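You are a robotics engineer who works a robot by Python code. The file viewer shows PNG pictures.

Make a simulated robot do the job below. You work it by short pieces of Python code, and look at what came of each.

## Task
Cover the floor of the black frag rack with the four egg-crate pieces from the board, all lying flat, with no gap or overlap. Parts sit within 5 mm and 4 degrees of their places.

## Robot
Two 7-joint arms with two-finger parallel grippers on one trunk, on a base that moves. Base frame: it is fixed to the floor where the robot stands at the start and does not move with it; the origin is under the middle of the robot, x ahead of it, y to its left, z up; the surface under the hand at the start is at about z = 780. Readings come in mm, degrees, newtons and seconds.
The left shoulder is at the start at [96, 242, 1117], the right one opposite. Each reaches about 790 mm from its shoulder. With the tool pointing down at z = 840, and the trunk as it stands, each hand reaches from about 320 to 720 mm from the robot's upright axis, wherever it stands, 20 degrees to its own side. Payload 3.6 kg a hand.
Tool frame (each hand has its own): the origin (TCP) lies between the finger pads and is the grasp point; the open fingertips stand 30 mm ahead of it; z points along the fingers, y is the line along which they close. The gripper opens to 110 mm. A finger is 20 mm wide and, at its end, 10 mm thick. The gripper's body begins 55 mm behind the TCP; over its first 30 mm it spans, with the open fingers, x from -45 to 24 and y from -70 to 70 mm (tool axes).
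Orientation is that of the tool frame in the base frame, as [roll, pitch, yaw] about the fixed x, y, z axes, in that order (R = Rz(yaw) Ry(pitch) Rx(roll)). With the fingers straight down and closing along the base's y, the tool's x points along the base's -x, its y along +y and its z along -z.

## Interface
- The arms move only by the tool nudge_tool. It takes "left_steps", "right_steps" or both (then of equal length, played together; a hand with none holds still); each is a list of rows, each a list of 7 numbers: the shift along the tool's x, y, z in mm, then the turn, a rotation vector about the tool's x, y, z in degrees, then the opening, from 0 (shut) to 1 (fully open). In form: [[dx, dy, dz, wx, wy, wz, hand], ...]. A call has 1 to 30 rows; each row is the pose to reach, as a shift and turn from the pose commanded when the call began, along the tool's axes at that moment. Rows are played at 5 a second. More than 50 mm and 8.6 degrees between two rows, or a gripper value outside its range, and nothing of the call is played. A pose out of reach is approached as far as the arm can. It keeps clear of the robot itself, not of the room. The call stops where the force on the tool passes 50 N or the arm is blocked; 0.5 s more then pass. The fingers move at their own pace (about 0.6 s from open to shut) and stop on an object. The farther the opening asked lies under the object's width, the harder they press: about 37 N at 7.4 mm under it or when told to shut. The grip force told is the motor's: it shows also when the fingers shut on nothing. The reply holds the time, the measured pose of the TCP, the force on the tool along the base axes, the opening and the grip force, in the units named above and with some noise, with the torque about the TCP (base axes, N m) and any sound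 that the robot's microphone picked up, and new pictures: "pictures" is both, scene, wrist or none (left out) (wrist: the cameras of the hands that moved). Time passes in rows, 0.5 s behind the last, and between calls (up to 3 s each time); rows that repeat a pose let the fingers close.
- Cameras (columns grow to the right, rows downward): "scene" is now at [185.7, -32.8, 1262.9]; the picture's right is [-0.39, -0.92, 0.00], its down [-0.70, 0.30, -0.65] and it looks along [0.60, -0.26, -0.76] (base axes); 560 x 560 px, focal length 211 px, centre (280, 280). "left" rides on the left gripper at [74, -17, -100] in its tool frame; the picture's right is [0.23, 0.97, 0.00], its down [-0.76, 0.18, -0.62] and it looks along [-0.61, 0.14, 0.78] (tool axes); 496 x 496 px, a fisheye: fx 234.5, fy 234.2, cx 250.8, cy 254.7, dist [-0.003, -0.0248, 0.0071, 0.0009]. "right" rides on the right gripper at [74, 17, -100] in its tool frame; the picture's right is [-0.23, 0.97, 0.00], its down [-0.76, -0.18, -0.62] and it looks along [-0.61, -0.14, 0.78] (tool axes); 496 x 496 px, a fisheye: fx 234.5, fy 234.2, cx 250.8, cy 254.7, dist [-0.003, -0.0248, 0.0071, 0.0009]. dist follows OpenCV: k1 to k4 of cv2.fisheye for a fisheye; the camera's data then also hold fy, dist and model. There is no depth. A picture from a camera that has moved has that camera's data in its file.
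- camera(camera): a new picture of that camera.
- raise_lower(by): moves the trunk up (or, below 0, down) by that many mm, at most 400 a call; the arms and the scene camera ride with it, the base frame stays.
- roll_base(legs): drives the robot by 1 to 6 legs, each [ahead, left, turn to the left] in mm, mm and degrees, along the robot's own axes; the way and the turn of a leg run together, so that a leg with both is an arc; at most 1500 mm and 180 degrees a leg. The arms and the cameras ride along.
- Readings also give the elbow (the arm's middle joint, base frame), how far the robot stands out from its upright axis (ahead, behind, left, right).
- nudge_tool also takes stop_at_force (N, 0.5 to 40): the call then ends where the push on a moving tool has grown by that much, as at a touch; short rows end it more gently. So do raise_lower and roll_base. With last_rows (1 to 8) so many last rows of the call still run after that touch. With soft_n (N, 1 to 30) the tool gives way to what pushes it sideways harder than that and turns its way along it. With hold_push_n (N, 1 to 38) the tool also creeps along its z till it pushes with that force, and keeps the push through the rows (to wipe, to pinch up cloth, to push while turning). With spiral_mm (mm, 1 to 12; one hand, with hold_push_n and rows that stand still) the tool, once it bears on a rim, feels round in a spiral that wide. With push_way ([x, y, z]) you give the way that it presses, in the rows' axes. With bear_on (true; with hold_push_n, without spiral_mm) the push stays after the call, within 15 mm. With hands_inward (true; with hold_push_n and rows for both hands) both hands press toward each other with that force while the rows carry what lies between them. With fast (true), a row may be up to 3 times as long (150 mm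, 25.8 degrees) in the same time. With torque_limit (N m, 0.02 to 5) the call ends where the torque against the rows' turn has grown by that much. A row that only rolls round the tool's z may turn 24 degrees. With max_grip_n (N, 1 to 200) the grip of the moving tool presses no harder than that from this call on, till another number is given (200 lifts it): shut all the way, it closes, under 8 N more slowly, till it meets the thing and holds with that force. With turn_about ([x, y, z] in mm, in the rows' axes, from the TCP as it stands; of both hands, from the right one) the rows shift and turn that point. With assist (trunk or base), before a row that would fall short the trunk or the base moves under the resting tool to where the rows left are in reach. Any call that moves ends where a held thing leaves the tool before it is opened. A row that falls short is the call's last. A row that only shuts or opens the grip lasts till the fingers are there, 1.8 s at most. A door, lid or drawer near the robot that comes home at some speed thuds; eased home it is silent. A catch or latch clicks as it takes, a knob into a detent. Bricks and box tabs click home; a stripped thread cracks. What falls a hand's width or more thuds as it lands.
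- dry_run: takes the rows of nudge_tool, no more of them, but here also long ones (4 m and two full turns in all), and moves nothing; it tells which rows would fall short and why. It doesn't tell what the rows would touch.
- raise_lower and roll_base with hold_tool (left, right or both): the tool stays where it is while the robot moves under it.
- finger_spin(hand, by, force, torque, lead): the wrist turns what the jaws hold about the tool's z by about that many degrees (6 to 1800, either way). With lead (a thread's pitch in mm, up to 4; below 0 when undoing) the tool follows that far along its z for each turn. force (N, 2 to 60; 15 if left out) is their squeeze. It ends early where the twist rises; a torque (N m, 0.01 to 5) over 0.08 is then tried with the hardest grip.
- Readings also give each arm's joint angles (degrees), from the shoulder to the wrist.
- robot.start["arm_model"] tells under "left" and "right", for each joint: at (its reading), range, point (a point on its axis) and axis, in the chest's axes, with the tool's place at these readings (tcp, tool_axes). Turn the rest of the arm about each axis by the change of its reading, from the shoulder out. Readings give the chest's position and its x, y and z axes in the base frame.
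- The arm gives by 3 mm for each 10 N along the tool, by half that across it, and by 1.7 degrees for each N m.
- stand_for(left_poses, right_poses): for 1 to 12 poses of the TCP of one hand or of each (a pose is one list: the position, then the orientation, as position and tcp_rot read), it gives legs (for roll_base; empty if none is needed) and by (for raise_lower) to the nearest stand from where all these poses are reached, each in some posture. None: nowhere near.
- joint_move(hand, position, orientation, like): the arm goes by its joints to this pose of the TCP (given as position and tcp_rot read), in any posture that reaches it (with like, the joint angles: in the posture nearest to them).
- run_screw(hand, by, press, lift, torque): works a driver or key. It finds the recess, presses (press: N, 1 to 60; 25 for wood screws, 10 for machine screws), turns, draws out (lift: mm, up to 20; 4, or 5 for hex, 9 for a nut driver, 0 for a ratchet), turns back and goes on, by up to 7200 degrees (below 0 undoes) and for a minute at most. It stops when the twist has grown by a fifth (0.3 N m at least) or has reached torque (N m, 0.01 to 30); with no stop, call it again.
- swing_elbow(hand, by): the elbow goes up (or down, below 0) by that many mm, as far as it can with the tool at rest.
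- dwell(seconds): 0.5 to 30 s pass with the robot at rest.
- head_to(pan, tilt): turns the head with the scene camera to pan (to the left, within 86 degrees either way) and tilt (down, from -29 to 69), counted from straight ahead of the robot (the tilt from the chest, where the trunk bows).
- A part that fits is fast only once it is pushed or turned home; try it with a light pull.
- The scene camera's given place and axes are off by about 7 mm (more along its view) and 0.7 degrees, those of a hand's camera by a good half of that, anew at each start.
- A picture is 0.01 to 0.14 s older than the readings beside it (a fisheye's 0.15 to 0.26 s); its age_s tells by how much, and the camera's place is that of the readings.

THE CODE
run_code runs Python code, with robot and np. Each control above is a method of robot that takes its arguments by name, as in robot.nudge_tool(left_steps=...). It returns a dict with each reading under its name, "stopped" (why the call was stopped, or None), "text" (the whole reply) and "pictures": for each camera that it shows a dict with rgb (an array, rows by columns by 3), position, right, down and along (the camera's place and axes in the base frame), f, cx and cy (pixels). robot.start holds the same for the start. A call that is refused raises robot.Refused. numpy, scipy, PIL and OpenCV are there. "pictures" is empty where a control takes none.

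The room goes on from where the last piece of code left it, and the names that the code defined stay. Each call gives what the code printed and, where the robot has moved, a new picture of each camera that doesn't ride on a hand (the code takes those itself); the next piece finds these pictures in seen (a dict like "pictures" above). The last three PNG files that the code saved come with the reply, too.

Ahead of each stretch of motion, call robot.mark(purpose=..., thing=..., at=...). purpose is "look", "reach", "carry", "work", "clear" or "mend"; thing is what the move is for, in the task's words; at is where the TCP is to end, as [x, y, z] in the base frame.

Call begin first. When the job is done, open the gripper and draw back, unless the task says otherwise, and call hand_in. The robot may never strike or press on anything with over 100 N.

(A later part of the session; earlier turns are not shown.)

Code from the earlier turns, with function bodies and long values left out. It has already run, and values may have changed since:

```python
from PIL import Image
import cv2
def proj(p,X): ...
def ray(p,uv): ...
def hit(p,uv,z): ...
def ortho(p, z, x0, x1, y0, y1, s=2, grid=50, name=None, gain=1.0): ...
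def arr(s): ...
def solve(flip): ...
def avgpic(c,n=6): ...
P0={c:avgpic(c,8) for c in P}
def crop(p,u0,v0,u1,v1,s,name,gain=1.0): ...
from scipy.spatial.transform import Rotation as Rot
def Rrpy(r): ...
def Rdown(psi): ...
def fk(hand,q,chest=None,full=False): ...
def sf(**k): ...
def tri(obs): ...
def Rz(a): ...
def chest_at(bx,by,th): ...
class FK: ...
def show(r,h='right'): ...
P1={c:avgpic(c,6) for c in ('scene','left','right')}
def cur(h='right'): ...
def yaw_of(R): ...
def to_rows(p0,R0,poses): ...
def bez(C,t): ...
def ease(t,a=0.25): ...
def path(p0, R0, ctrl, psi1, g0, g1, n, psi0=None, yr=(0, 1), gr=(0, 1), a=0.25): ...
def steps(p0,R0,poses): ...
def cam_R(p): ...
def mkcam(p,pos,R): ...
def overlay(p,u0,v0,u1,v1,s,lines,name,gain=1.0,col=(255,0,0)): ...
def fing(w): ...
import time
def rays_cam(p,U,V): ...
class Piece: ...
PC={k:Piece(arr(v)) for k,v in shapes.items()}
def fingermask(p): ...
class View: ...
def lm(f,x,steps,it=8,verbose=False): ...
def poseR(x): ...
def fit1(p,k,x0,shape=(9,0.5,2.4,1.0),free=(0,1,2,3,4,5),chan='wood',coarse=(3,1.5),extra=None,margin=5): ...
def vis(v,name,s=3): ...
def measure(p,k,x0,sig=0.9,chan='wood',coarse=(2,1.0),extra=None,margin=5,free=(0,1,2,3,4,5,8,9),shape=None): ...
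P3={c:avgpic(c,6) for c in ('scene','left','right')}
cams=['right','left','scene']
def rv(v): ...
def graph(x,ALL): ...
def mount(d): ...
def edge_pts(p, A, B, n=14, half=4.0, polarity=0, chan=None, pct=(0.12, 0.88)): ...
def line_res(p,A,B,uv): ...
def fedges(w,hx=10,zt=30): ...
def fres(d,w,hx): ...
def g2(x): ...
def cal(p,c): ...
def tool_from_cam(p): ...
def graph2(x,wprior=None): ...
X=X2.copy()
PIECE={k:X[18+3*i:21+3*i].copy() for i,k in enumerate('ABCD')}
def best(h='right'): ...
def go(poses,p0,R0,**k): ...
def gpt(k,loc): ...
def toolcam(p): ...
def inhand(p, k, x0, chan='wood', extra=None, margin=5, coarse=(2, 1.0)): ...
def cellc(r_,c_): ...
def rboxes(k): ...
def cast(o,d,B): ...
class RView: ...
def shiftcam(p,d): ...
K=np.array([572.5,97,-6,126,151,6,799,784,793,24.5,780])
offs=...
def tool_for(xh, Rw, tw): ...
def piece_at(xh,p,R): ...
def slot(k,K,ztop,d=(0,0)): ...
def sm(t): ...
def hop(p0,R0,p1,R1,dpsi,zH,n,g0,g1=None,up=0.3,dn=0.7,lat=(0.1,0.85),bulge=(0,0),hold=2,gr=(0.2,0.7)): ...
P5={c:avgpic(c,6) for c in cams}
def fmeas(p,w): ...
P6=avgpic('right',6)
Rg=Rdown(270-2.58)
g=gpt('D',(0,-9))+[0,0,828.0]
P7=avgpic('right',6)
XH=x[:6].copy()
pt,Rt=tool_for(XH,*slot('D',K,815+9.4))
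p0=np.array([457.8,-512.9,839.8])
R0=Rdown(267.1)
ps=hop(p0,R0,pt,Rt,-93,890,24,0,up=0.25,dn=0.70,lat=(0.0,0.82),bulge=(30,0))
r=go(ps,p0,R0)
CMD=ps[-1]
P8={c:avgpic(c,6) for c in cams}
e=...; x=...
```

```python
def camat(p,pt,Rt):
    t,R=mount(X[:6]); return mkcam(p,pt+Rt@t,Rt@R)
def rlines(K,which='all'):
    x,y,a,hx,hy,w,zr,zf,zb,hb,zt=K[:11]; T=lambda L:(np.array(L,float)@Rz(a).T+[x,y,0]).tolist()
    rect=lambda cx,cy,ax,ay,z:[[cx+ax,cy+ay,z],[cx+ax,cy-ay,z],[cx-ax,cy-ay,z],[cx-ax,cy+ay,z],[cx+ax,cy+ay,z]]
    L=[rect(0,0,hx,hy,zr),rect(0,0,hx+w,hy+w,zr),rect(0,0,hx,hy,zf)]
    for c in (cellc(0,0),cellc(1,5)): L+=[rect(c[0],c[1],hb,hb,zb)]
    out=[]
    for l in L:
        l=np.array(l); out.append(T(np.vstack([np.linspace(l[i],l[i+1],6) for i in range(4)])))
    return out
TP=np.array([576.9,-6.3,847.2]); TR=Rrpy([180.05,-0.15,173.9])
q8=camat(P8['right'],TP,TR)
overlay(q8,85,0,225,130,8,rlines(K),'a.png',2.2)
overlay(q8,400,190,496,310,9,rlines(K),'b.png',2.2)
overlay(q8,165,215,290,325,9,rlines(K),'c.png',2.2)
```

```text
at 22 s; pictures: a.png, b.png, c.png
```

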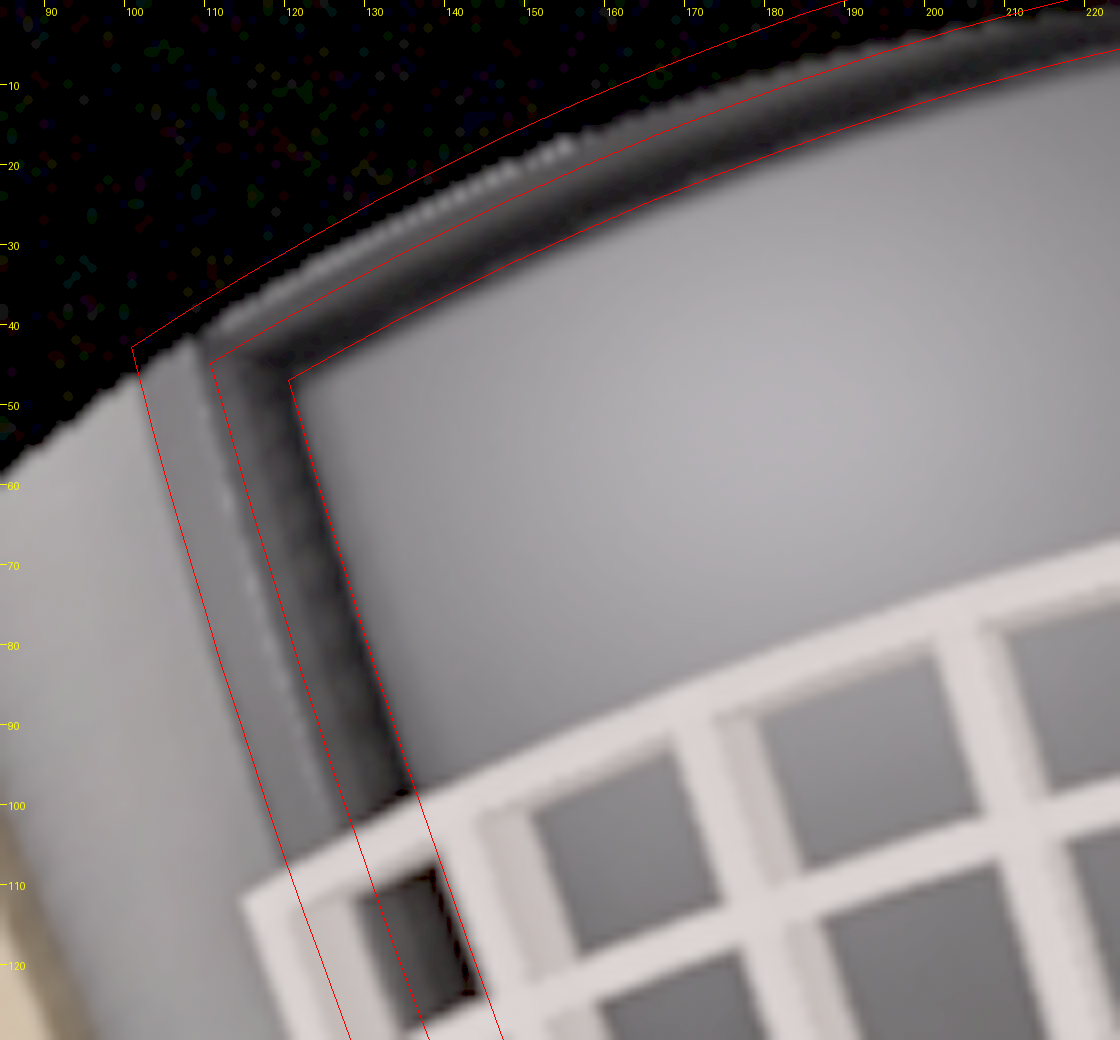

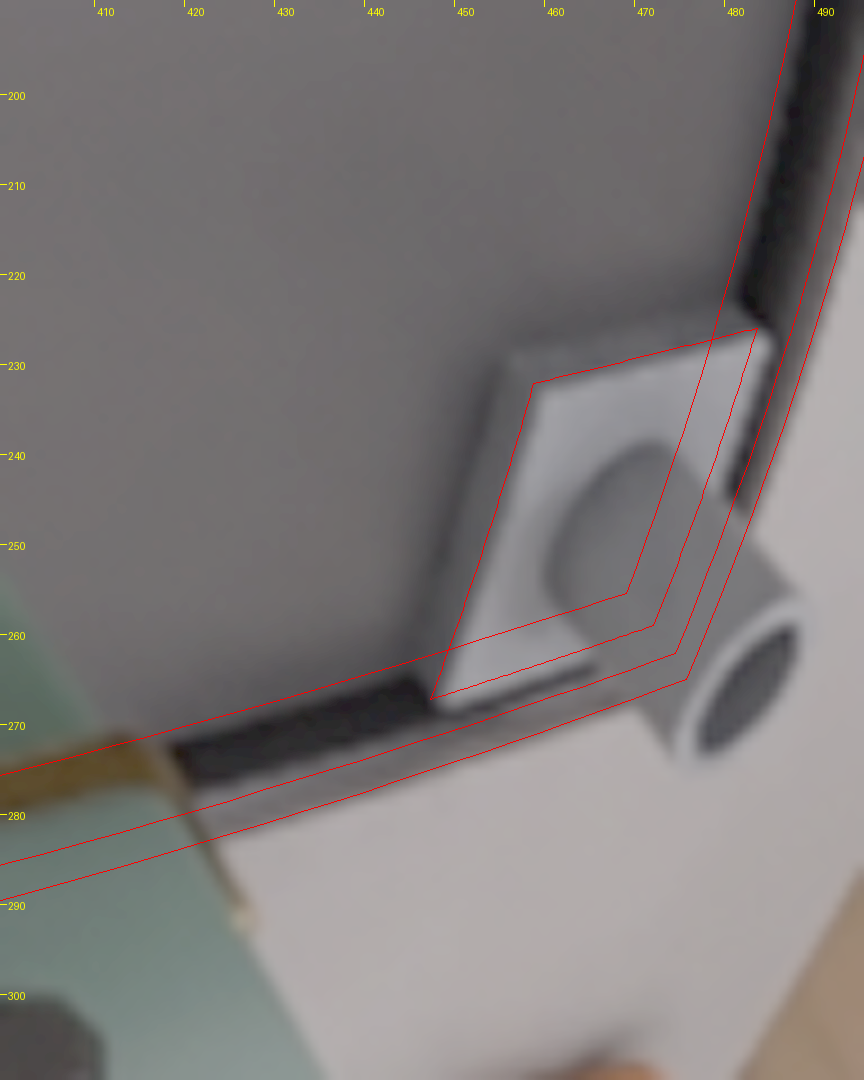

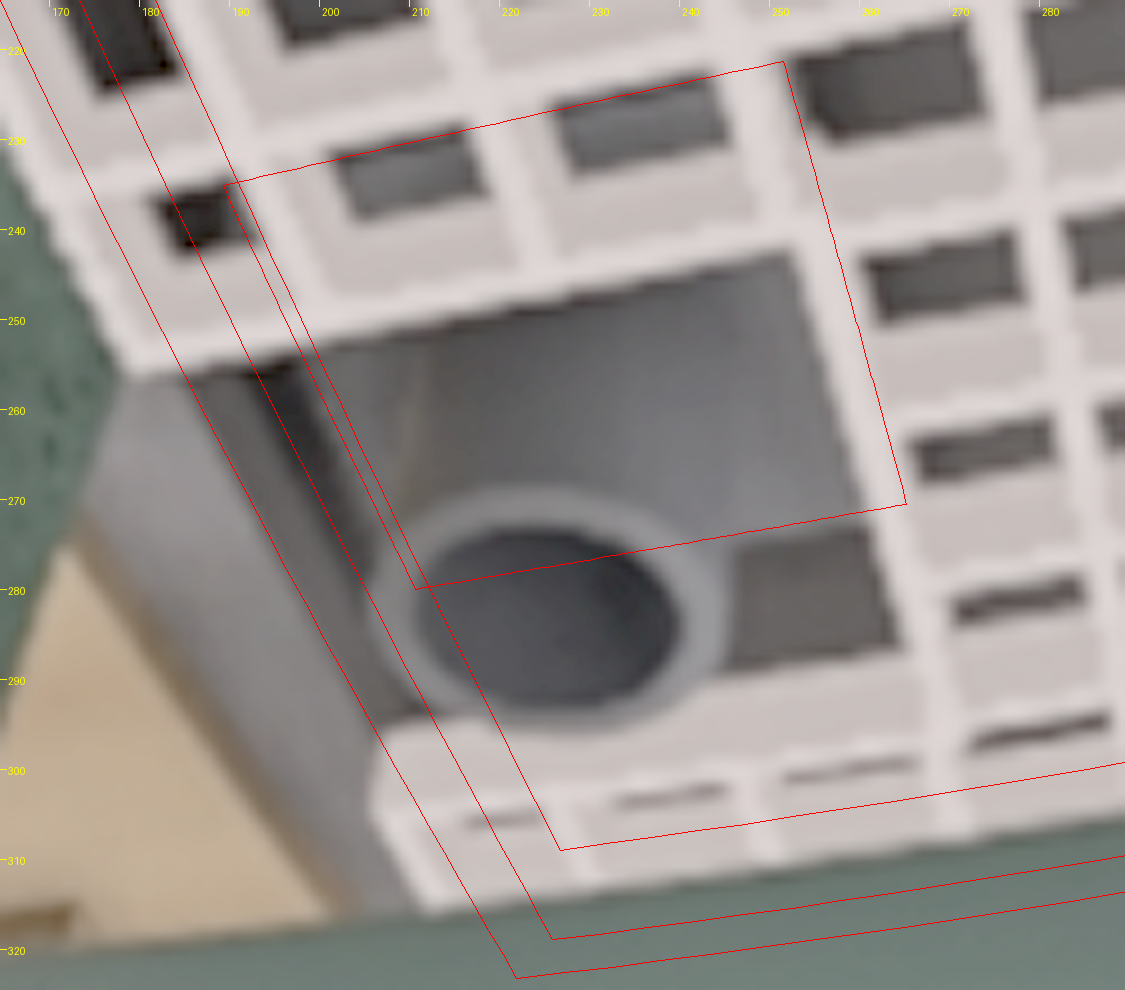

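```python
RN='x y yaw hx hy wall zrim zfloor zbase hb ztab cw ch'.split()
def cast2(o,d,k):
    B=rboxes(k); cw,chh=k[11:13]; hx,hy,zr=k[3],k[4],k[6]; d=d.astype(np.float32)
    inv=1/np.where(np.abs(d)<1e-7,1e-7,d).astype(np.float32); best=np.full(len(d),1e9,np.float32); lab=np.zeros(len(d),np.int32); o=o.astype(np.float32)
    for i,(lo,hi) in enumerate(B):
        if i in (2,3): lo=lo-np.float32([k[5],0,0]); hi=hi+np.float32([k[5],0,0])
        t0=(lo-o)*inv; t1=(hi-o)*inv; tn=np.minimum(t0,t1); tf=np.maximum(t0,t1)
        a=np.maximum(np.maximum(tn[:,0],tn[:,1]),tn[:,2]); b=np.minimum(np.minimum(tf[:,0],tf[:,1]),tf[:,2]); L=1+3*i+np.argmax(tn,1)
        if i<4:
            u=np.array([[1,0,0],[-1,0,0],[0,1,0],[0,-1,0]][i],float); h=hx if i<2 else hy
            n=-u*chh+np.array([0,0,cw]); c=n@(u*h+[0,0,zr-chh]); den=d@n.astype(np.float32); t=(c-n@o)/np.where(np.abs(den)<1e-7,1e-7,den)
            ent=(den<0)&(t>a); a=np.where(ent,t,a); L=np.where(ent,22+i,L); b=np.where(den>0,np.minimum(b,t),b)
        h=(a<b)&(a<best-1e-3)&(a>0); best[h]=a[h]; lab[h]=L[h]
    return lab,best
class RView2(RView):
    def __init__(s,p,k,**kw):
        global cast; c0=cast; cast=lambda o,d,B:cast2(o,d,k)
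        try: RView.__init__(s,p,k,**kw)
        finally: cast=c0
    def res(s,k,p=None,full=False):
        global cast; c0=cast; cast=lambda o,d,B:cast2(o,d,k)
        try: return RView.res(s,k,p,full)
        finally: cast=c0
def piecemask(p,k,Rw,tw,solid=False,dil=2):
    N=p['rgb'].shape[0]; U,V=np.meshgrid(np.arange(N,dtype=float),np.arange(N,dtype=float)); d=rays_cam(p,U,V)@(Rw.T@cam_R(p)).T; o=Rw.T@(p['position']-tw)
    dz=np.minimum(d[...,2],-1e-3); m=np.zeros((N,N),bool)
    for z in np.linspace(0,-9.4,8):
        x=o[0]+d[...,0]/dz*(z-o[2]); y=o[1]+d[...,1]/dz*(z-o[2])
        m|=(PC[k].dout(x,y)<0) if solid else (PC[k].sdf(x,y,0.35,2.8)<0)
    return cv2.dilate(m.astype(np.uint8),np.ones((2*dil+1,2*dil+1)))>0
U,V=np.meshgrid(np.arange(496.),np.arange(496.))
BODY=V>np.interp(U,[0,75,88,150,250,350,390,420,445,470,496],[345,335,308,314,304,283,266,266,330,330,330])
def armmask(p):
    im=cv2.GaussianBlur(p['rgb'].astype(np.float32),(0,0),0.8); gold=(im[...,0]>1.5*im[...,2])&(im[...,0]>35)
    m=fingermask(p)|gold
    return cv2.dilate(cv2.morphologyEx(m.astype(np.uint8),cv2.MORPH_CLOSE,np.ones((15,15))),np.ones((3,3)))>0
XH=x[:6].copy(); XH[4:]=[-0.1,0]
Rw,tw=piece_at(XH,TP,TR)
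s8=cal(P8['scene'],'scene')
RV=[cal(P3['scene'],'scene'),cal(P0['scene'],'scene'),cal(P1['left'],'left'),cal(P3['left'],'left'),cal(P1['right'],'right'),q8]
EX=[None]*5+[piecemask(q8,'D',Rw,tw)|BODY]
def movecam(p,d):
    c=np.array([572,95,795.]); R=rv(d[3:6]); return mkcam(p,c+R@(p['position']-c)+d[:3],R@cam_R(p))
def fitrack(RV,EX,K,offs,free,prior,sigs,rounds=2,it=5,wts=None):
    K=K.copy(); offs=offs.copy(); nf=len(free); fo=np.isfinite(prior)&(prior>0); ST=np.array([.3,.3,.1,.3,.3,.3,.4,.5,.4,.3,.5,.3,.5]); wts=wts or [1]*len(RV)
    for rnd in range(rounds):
        VS=[RView2(movecam(p,o),K,sig=sg*(1.4 if rnd<rounds-1 else 1),band=4 if rnd<rounds-1 else 3,extra=ex) for p,o,sg,ex in zip(RV,offs,sigs,EX)]; cache={}
        def f(y):
            k=K.copy(); k[free]=y[:nf]; O=offs.copy(); O[fo]=y[nf:]; out=[]
            for i,v in enumerate(VS):
                key=(i,*k,*O[i])
                if key not in cache: cache[key]=v.res(k,movecam(RV[i],O[i]))*wts[i]
                out.append(cache[key])
            return np.concatenate(out)
        y=np.r_[K[free],offs[fo]]; st=np.r_[ST[free],(np.ones_like(offs)*[.3,.3,.4,.15,.15,.1])[fo]]; pw=np.r_[np.zeros(nf),4/prior[fo]]
        r0=f(y)
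        for k_ in range(it):
            J=np.stack([(f(y+np.eye(len(y))[i]*st[i])-f(y-np.eye(len(y))[i]*st[i]))/(2*st[i]) for i in range(len(y))],1)
            wt=1/(1+(r0/(2*r0.std()))**2); H=(J*wt[:,None]).T@J+np.diag(pw**2); g=(J*wt[:,None]).T@r0+pw**2*y
            dx=-np.linalg.solve(H+1e-3*np.diag(np.diag(H)),g); dx*=min(1,4/np.abs(dx/st).max()); y=y+dx; r0=f(y)
            if np.abs(dx/st).max()<0.2: break
        K[free]=y[:nf]; offs[fo]=y[nf:]
    return K,offs,VS,np.sqrt(np.diag(np.linalg.inv(H)))*4*r0.std()
K=np.r_[K[:11],2.0,4.0]; t=time.time()
O=np.zeros((6,6)); O[:5,:2]=offs
prior=np.array([[2,2,2,0,0,.15]]*5+[[0,0,0.8,.12,.12,0]],float)
K1,O1,VS,sd=fitrack(RV,EX,K,O,[0,1,2,3,4,5,6,7,8,9,11,12],prior,[.55,.55,.6,.6,.85,.8],it=4)
print({n:round(float(a),2) for n,a in zip(RN,K1)},sd[:12].round(2),time.time()-t); print(O1.round(2))
VS[5].vis(K1,'a.png',1.8,movecam(q8,O1[5])); VS[0].vis(K1,'b.png',4,movecam(RV[0],O1[0]))
```

```text
{'x': 571.99, 'y': 95.08, 'yaw': -5.79, 'hx': 126.09, 'hy': 151.65, 'wall': 6.95, 'zrim': 801.95, 'zfloor': 788.4, 'zbase': 798.8, 'hb': 24.25, 'ztab': 780.0, 'cw': 1.7, 'ch': 2.67} [0.26 0.21 0.05 0.13 0.14 0.12 0.25 0.36 0.28 0.11 0.13 0.23] 91.14354205131531
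[[-0.1   2.12  0.66  0.    0.   -0.  ]
 [-0.9   1.78  2.07  0.    0.    0.01]
 [ 0.81  0.73  0.15  0.    0.   -0.11]
 [-1.94  0.92 -0.25  0.    0.   -0.14]
 [-1.07 -0.16 -1.19  0.    0.    0.07]
 [ 0.    0.   -0.71 -0.04  0.07  0.  ]]
at 22 s; pictures: a.png, b.png
```

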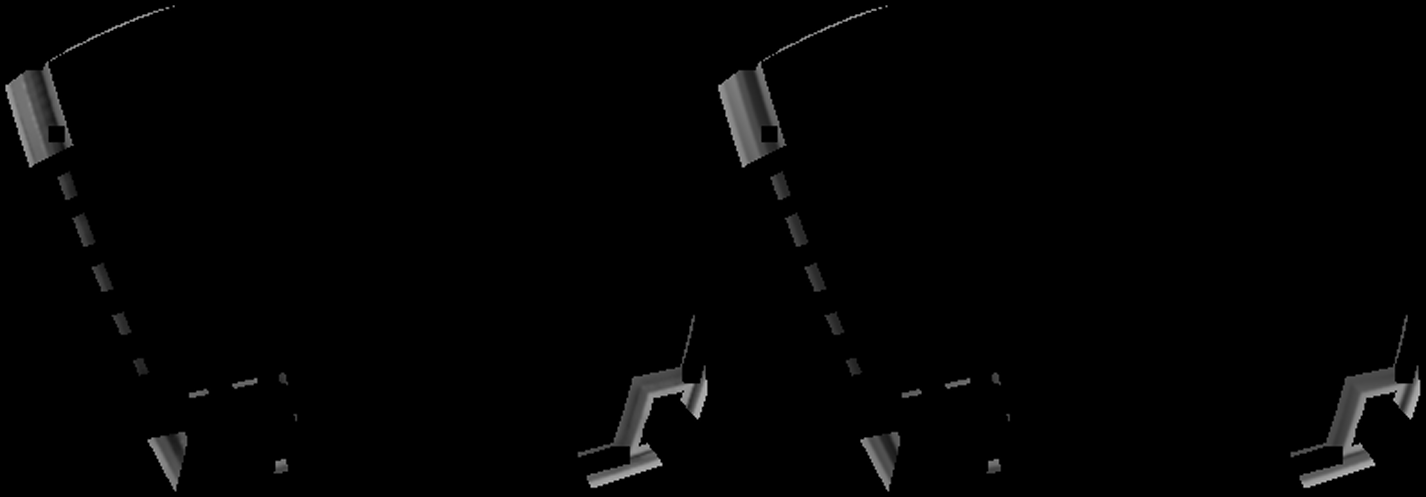

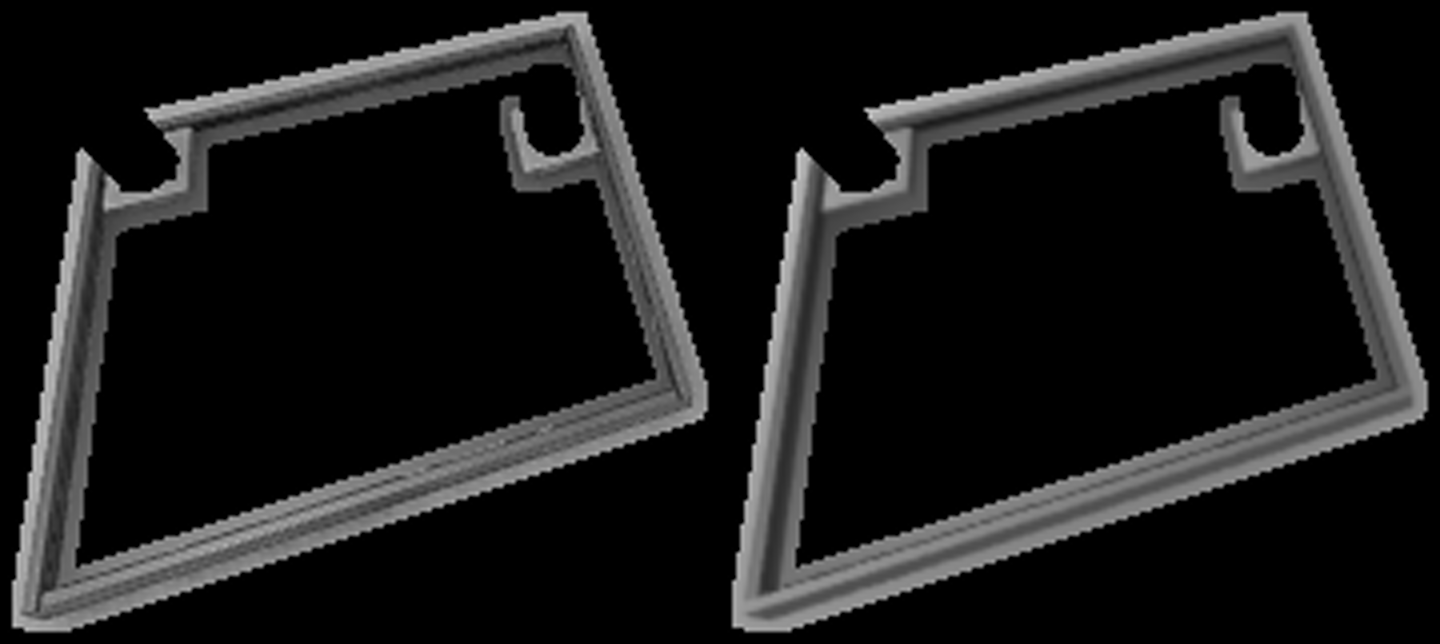

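```python
def fingermask(p):
    im=cv2.GaussianBlur(p['rgb'].astype(np.float32),(0,0),0.8)
    m=(im[...,1]>im[...,0]*1.10)&(im[...,1]>im[...,2]*1.0)&(im[...,1]>im[...,0]+2.5)
    m=cv2.morphologyEx(m.astype(np.uint8),cv2.MORPH_OPEN,np.ones((3,3)))
    m=cv2.dilate(m,np.ones((7,7)))>0
    if p.get('model')=='fisheye': m|=np.hypot(U-247.5,V-247.5)>244.5
    return m
import inspect
_init=RView.__init__
def _init2(s,p,k,**kw):
    # the image circle is handled by fingermask
    class Q(dict):
        n=0
        def get(self,a,d=None):
            if a=='model' and inspect.stack()[1].function=='__init__': return None
            return dict.get(self,a,d)
    _init(s,Q(p),k,**kw)
RView.__init__=_init2
K=K1.copy(); K[6:9]+=0.3
def rackpose(q,ex,K,sig=.8,pz=0.8):
    K2,O2,VS,sd=fitrack([q],[ex],K,np.zeros((1,6)),[0,1,2],np.array([[0,0,pz,.12,.12,0]]),[sig],it=5)
    print('rack',K2[:3].round(2),'cam off',O2.round(2),'sd',sd.round(2)); return K2,O2[0],VS[0]
K8,O8,v=rackpose(q8,EX[5],K); v.vis(K8,'a.png',1.8,movecam(q8,O8))
def rel(Rw,tw,K,O,k):
    c=np.array([572,95,795.]); R=rv(O[3:6]); tw=c+R@(tw-c)+O[:3]; Rw=R@Rw
    Rs,ts=slot(k,K,K[7]+9.4); A=Rz(K[2]).T
    return A@(tw-ts),np.degrees(A@Rot.from_matrix(Rw@Rs.T).as_rotvec())
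print('hand cam: piece minus slot',*[a.round(2) for a in rel(Rw,tw,K8,O8,'D')])
am=armmask(s8)
xs,e,vv=fit1(s8,'D',[*tw,-96,0,0],shape=(9.4,.35,3.1,.55),free=(0,1,2,3,8,9),chan='gray',coarse=(1,),extra=am,margin=2); print(xs.round(2),e,tw)
Ks,Os,v=rackpose(s8,am|piecemask(s8,'D',poseR(xs),xs[:3],solid=True),K,sig=.55,pz=2); v.vis(Ks,'b.png',4,movecam(s8,Os))
print('scene cam: piece minus slot',*[a.round(2) for a in rel(poseR(xs),xs[:3],Ks,Os,'D')])
```

```text
rack [572.45  94.98  -5.69] cam off [[ 0.    0.   -0.03 -0.07  0.18  0.  ]] sd [0.11 0.11 0.03 0.09 0.06 0.06]
hand cam: piece minus slot [-0.48 -0.32 27.11] [-0.13  0.42 -0.33]
[587.13  -8.85 824.38 -96.     0.     0.     9.4    0.35   3.01  -0.11] 0.20908456230098904 [586.81326111  -7.31293342 825.16430088]
rack [572.01  92.88  -5.82] cam off [[ 0.    0.    0.78 -0.02 -0.02  0.  ]] sd [0.15 0.17 0.05 0.27 0.1  0.07]
scene cam: piece minus slot [ 0.34  0.34 27.09] [-0.01 -0.02 -0.18]
at 22 s; pictures: a.png, b.png
```

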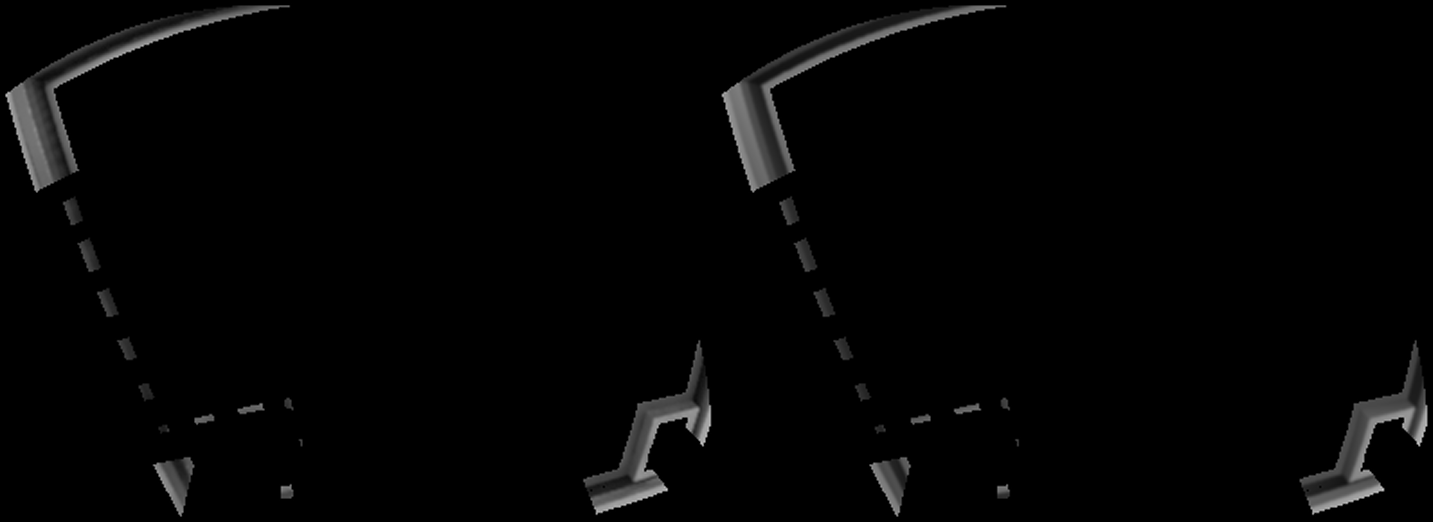

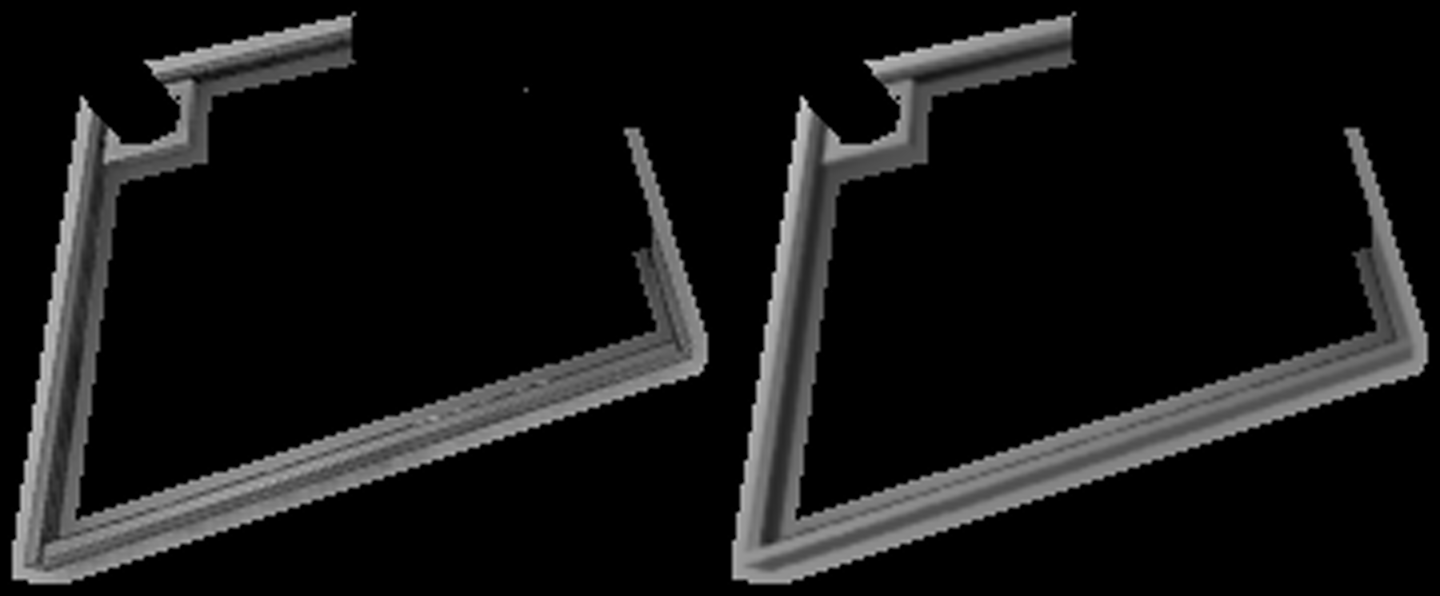

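```python
def Rx(a): return Rot.from_euler('x',a,degrees=True).as_matrix()
def tilted(k,K,d,th,ey,h):
    # slot pose shifted by d, tilted th about the rack's x through the bottom edge at rack-y offset ey from the slot's centre, raised by h
    Rs,ts=slot(k,K,K[7]+9.4,d); A=Rz(K[2]); T=A@Rx(th)@A.T; e=ts+A@np.array([0,ey,-9.4])
    return T@Rs,e+T@(ts-e)+[0,0,h]
def now_from(k,K,dt,dr):
    Rs,ts=slot(k,K,K[7]+9.4); A=Rz(K[2]); return rv(A@np.array(dr,float))@Rs,ts+A@np.array(dt,float)
K[:3]=[572.2,95.0,-5.74]
p0,R0=tool_for(XH,*now_from('D',K,[-0.2,-0.1,27.1],[-0.1,0.3,-0.27]))
ps=[]
seq=[(24,.12),(20,.35),(16,.6),(12.5,.82),(9.5,.95),(7,1)]+[(h,1) for h in (5.5,4.2,3,2,1,0,-1,-2,-3)]
for h,u in seq: ps.append((*tool_for(XH,*tilted('D',K,(0.4,-0.3),-7.3*u,49.25,h)),0))
print(p0,ps[-4][0])
r=go(ps,p0,R0,stop_at_force=2.5)
P9={c:avgpic(c,6) for c in cams}
Image.fromarray((255*(P9['right']['rgb']/255)**.7).astype(np.uint8)).resize((1240,1240),Image.LANCZOS).save('a.png')
print(tool_from_cam(P9['right'])[0],Rot.from_matrix(tool_from_cam(P9['right'])[1]).as_euler('xyz',degrees=True))
x,e,v=inhand(P9['right'],'D',XH,chan='gray',margin=2); print(x.round(2),e)
```

```text
[576.97190793  -6.04903739 847.24158133] [577.86457123  -2.01524297 826.0991132 ]
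max step [2.8 1.8]
stopped: stopped in row 12 (right hand): the force on the tool changed by as much as was asked; the commanded pose now lies on the row's line, as far along as the tool got | t 25.4 | pos [577.9, -1.9, 827.3] rot [-172.7, -0.1, 174.3] F [-0.5, -1.0, -1.1] T [0.02, -0.03, 0.01] w 98.2 g 37.2 q [90.8, 17.9, -94.2, 98.5, 114.0, -111.5, 123.7] elb [511.1, -260.2, 1053.0]
  > right joints allow a turn about the tool's z of: [80.0, -320.0]
  > stopped in row 12 (right hand): the force on the tool changed by as much as was asked; the commanded pose now lies on the row's line, as far along as the tool got
[579.78860503  -2.92002856 829.71647994] [-172.7083414     0.01910385  174.26647917]
[-10.03  -0.08 -22.03  90.11  -0.25   0.09   9.4    0.35   2.71   0.76] 0.27493195748330296
at 25 s; pictures: scene, a.png
```

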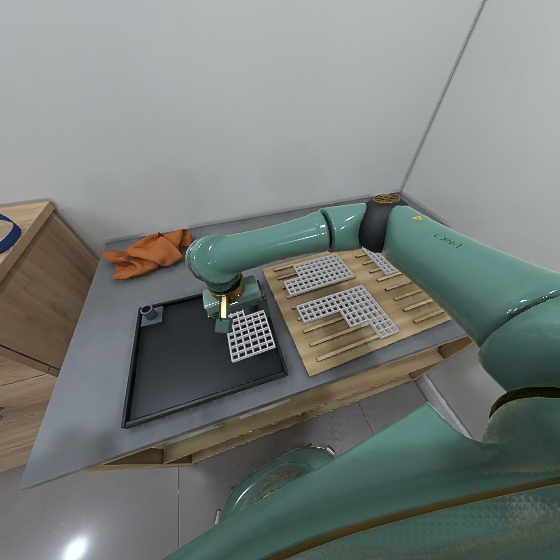

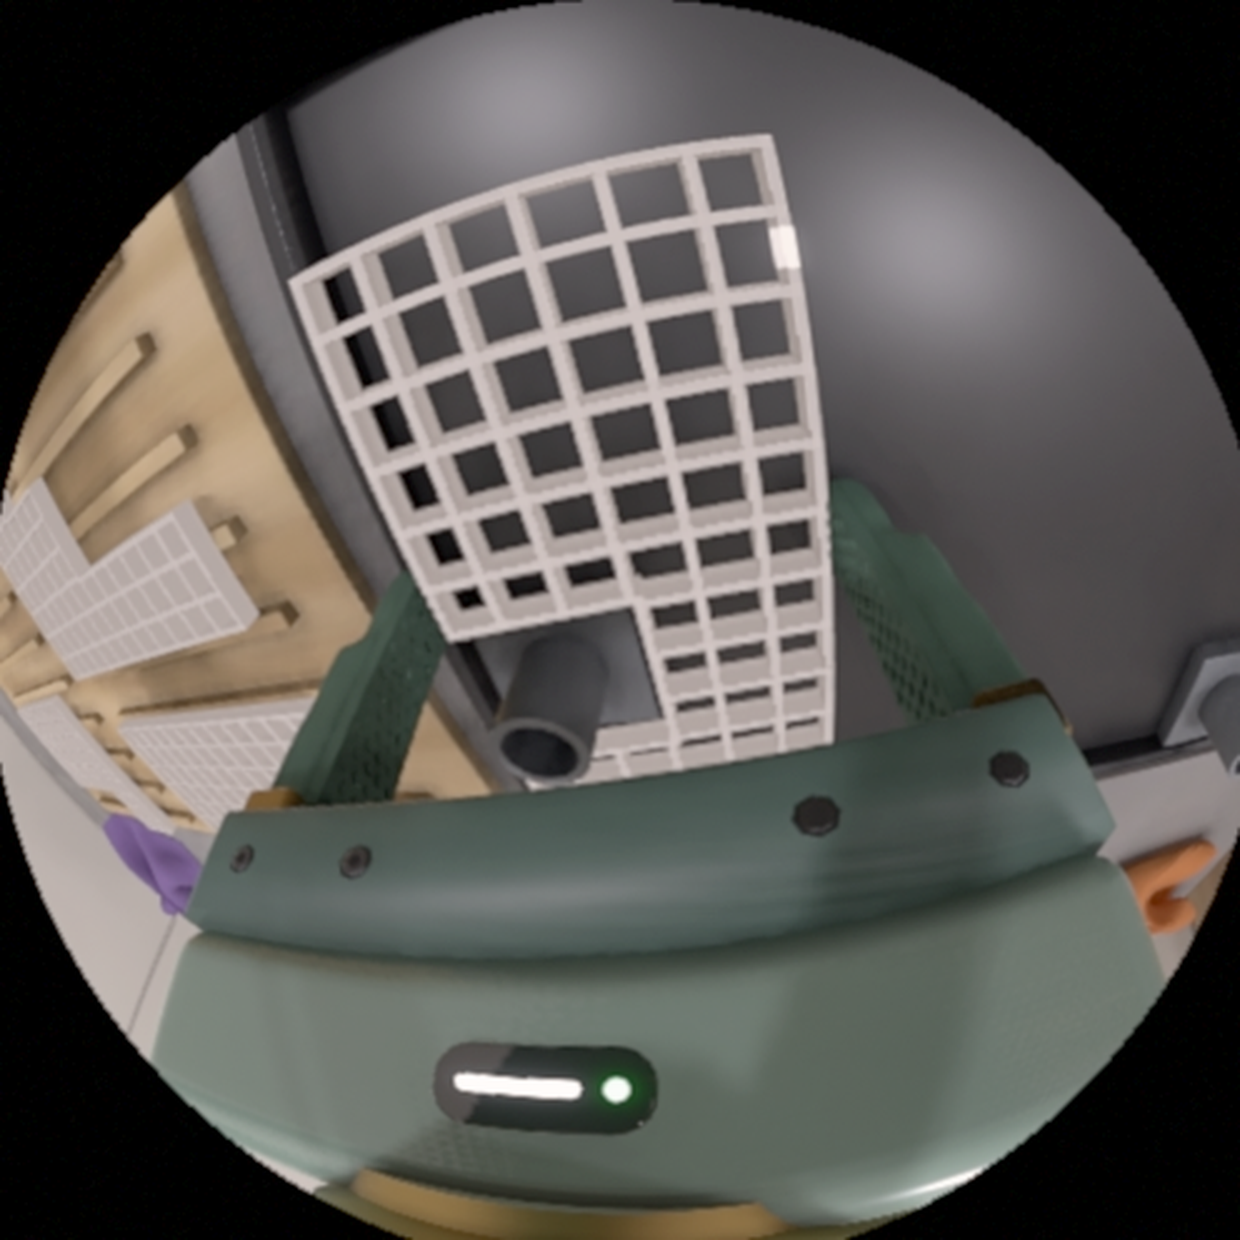

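```python
TP,TR=cur(); q9=camat(P9['right'],TP,TR); Rw,tw=piece_at(XH,TP,TR)
K9,O9,v=rackpose(q9,piecemask(q9,'D',Rw,tw)|BODY,K)
print('hand cam: piece minus slot',*[a.round(2) for a in rel(Rw,tw,K9,O9,'D')])
Rt_,tt_=tilted('D',K,(0.4,-0.3),-7.3,49.25,0); print('wanted',*[a.round(2) for a in rel(Rt_,tt_,K,np.zeros(6),'D')])
s9=cal(P9['scene'],'scene'); am=armmask(s9); e_=Rot.from_matrix(Rw).as_euler('xyz',degrees=True)
xs,e,vv=fit1(s9,'D',[*(tw+[0,-2,0]),e_[2],e_[0],e_[1]],shape=(9.4,.35,3.1,.55),free=(0,1,2,3,8),chan='gray',coarse=(1,),extra=am,margin=2); print(xs.round(2),e,tw)
Ks,Os,v=rackpose(s9,am|piecemask(s9,'D',poseR(xs),xs[:3],solid=True),K,sig=.55,pz=2)
print('scene cam: piece minus slot',*[a.round(2) for a in rel(poseR(xs),xs[:3],Ks,Os,'D')])
crop(P9['right'],165,215,290,325,9,'a.png',2.0)
```

```text
rack [573.13  94.47  -5.67] cam off [[ 0.    0.    0.97 -0.02  0.11  0.  ]] sd [0.15 0.14 0.03 0.09 0.05 0.05]
hand cam: piece minus slot [-0.73  1.84  8.32] [-7.33  0.31  0.06]
wanted [0.4  1.29 6.18] [-7.3  0.   0. ]
[587.24  -6.83 805.89 -95.59  -0.21  -7.3    9.4    0.35   2.68   0.55] 0.29044167211731464 [587.56361214  -5.60985563 805.44313867]
rack [572.06  92.95  -5.82] cam off [[ 0.    0.    0.77  0.04 -0.01  0.  ]] sd [0.14 0.17 0.05 0.27 0.1  0.07]
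scene cam: piece minus slot [0.21 2.27 8.5 ] [-7.26  0.19  0.21]
at 25 s; pictures: a.png
```

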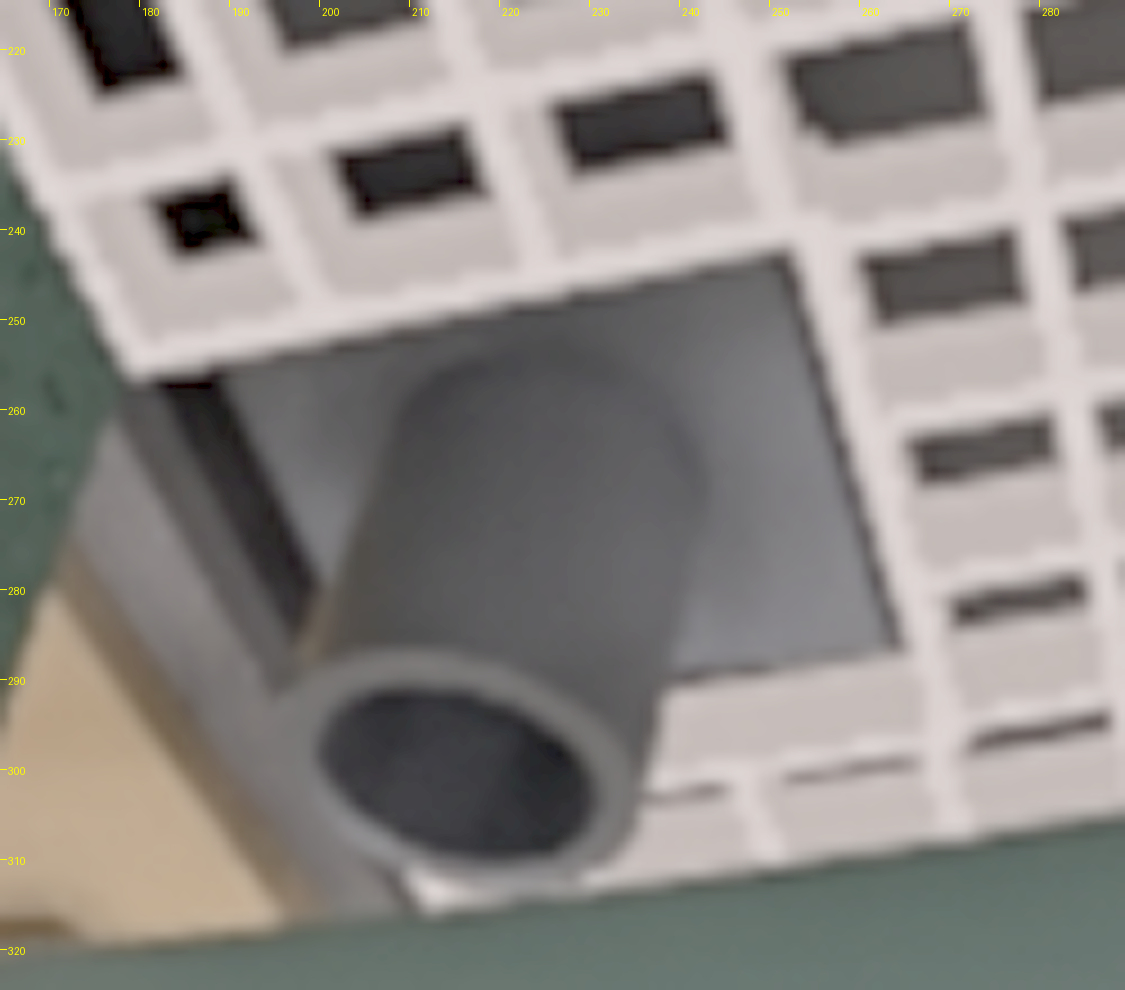

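```python
p0,R0=cur(); d=Rz(K[2])@np.array([0.6,-0.6,-1.0])
ps=[(p0+d,R0,0),(p0+d,R0,0),(p0+d,R0,1),(p0+d,R0,1)]
r=go(ps,p0,R0); CMD=ps[-1]
P10={c:avgpic(c,6) for c in cams}
Image.fromarray((255*(P10['right']['rgb']/255)**.7).astype(np.uint8)).resize((1240,1240),Image.LANCZOS).save('a.png')
def laid(q,k,K,extra=None,d=(0,0),sig=.8,coarse=(2,1),free=(0,1,2,3,4,5,8)):
    Rs,ts=slot(k,K,K[7]+9.4,d)
    xs,e,vv=fit1(q,k,[*ts,yaw_of(Rs),0,0],shape=(9.4,.35,2.75,sig),free=free,chan='gray',coarse=coarse,extra=extra,margin=1); return xs,e
TP,TR=cur(); q=camat(P10['right'],TP,TR)
xs,e=laid(q,'D',K,BODY); print(xs.round(2),e)
K10,O10,v=rackpose(q,piecemask(q,'D',poseR(xs),xs[:3])|BODY,K)
print('hand cam: piece minus slot',*[a.round(2) for a in rel(poseR(xs),xs[:3],K10,O10,'D')])
```

```text
max step [1.3 0. ]
stopped: None | t 26.5 | pos [578.9, -3.3, 828.7] rot [-173.2, 0.0, 174.5] F [-1.0, -2.7, 5.9] T [0.14, 0.03, 0.02] w 109.1 g 0.0 q [90.6, 18.4, -93.9, 98.9, 113.5, -111.1, 123.2] elb [509.2, -261.0, 1055.1]
  > right joints allow a turn about the tool's z of: [80.0, -320.0]
[588.56  -6.98 800.17 -95.31  -0.14   0.05   9.4    0.35   2.66   0.8 ] 0.29486895815280545
rack [573.64  95.21  -5.5 ] cam off [[ 0.    0.   -0.38 -0.02  0.08  0.  ]] sd [0.18 0.15 0.04 0.12 0.06 0.05]
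hand cam: piece minus slot [-0.35 -0.28  1.7 ] [0.02 0.22 0.18]
at 27 s; pictures: scene, a.png
```

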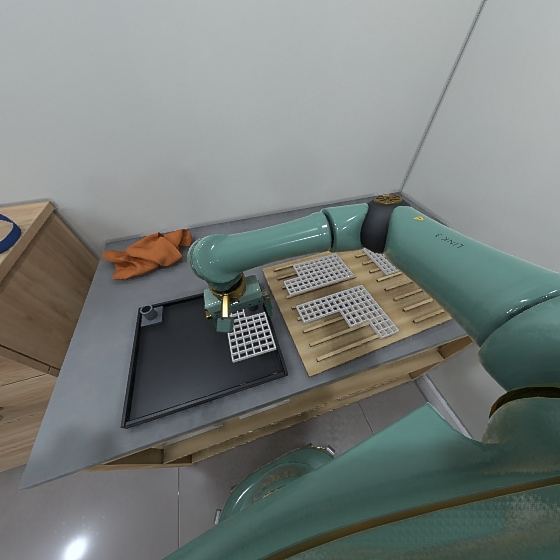

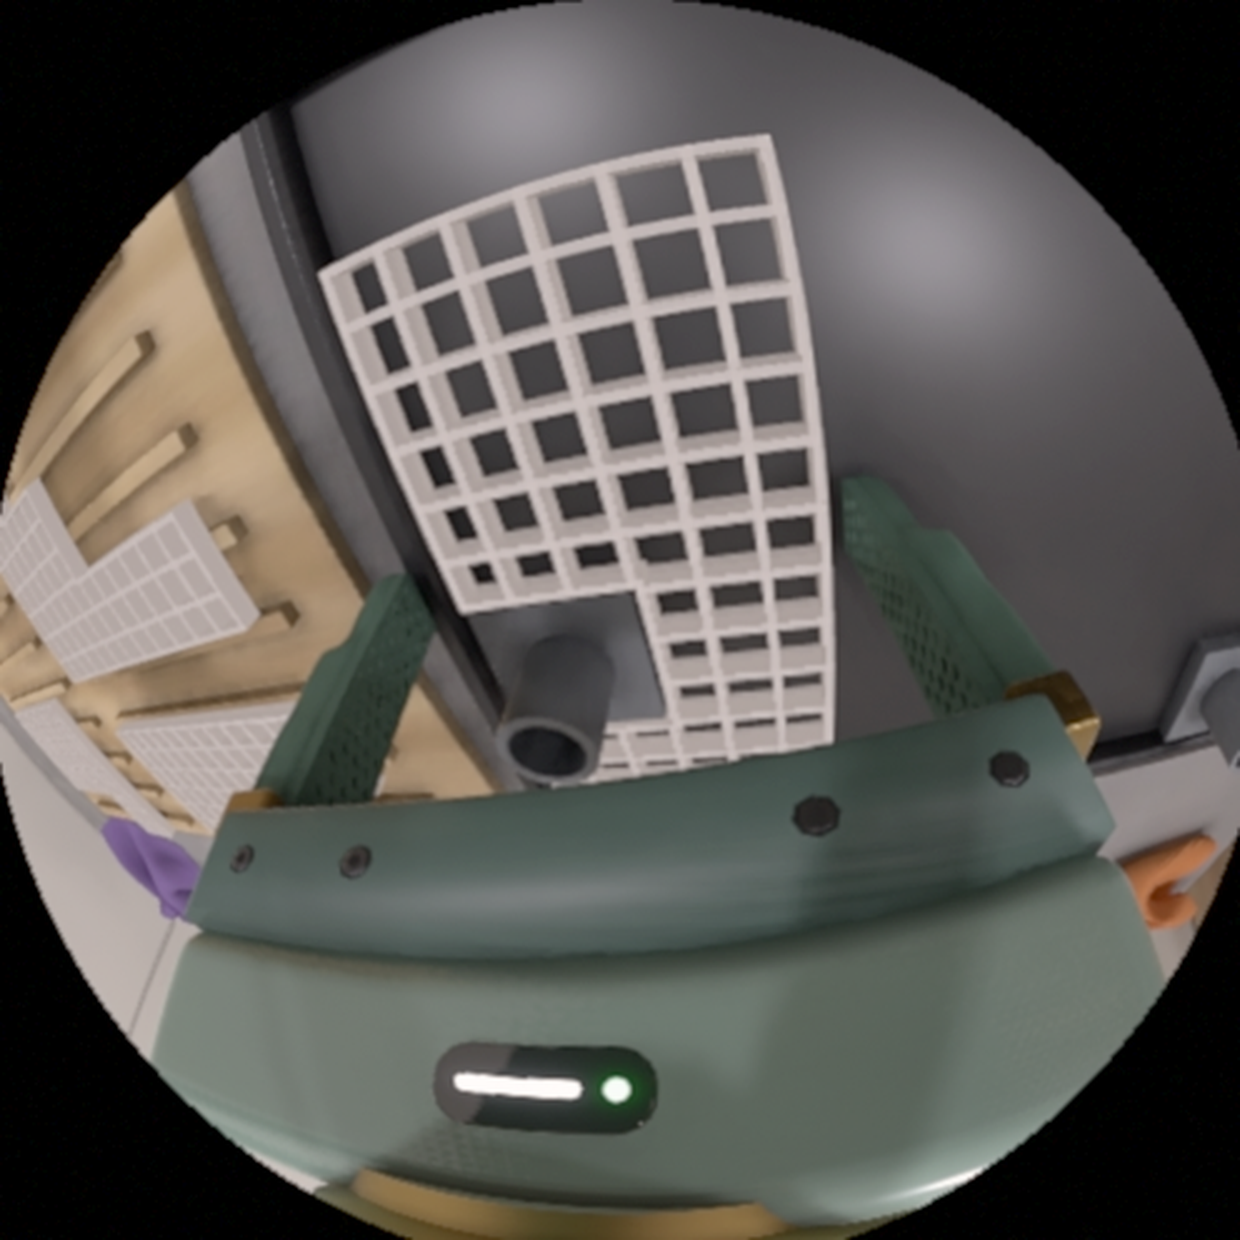

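```python
ZF=790.3
g=gpt('A',(0,-10.7))+[0,0,828.2]; Rg=Rdown(270+PIECE['A'][2])
p0,R0=CMD[0].copy(),CMD[1]
ps=hop(p0,R0,g+[0,0,27],Rg,93,890,20,1,up=0.3,dn=0.68,lat=(0.12,0.92),hold=2)
print(steps(p0,R0,ps),robot.dry_run(right_steps=to_rows(p0,R0,ps))['text'])
robot.mark(purpose='reach',thing='stepped long egg-crate piece at the far left of the board',at=g.round(1).tolist())
r=go(ps,p0,R0); CMD=ps[-1]
P11={c:avgpic(c,6) for c in cams}
Image.fromarray(P11['right']['rgb']).resize((992,992),Image.LANCZOS).save('a.png')
x,e,v=inhand(P11['right'],'A',[-10.7,0,-49.4,90,0,0]); print(x.round(2),e)
```

```text
[21.6  7.8] every row is in reach
max step [21.6  7.8]
stopped: None | t 31.0 | pos [649.4, -253.4, 856.5] rot [-179.7, 0.1, -92.4] F [0.1, -0.1, -0.9] T [0.01, 0.01, -0.01] w 109.7 g 0.0 q [72.0, 50.2, -59.8, 95.6, 112.6, -120.2, -7.4] elb [408.1, -412.3, 1018.8]
  > right joints allow a turn about the tool's z of: [180.0, -180.0]
[-11.29  -0.04 -50.42  89.84  -0.26   0.05   9.4    0.35   2.76   0.87] 0.15045004360993453
at 31 s; pictures: scene, a.png
```

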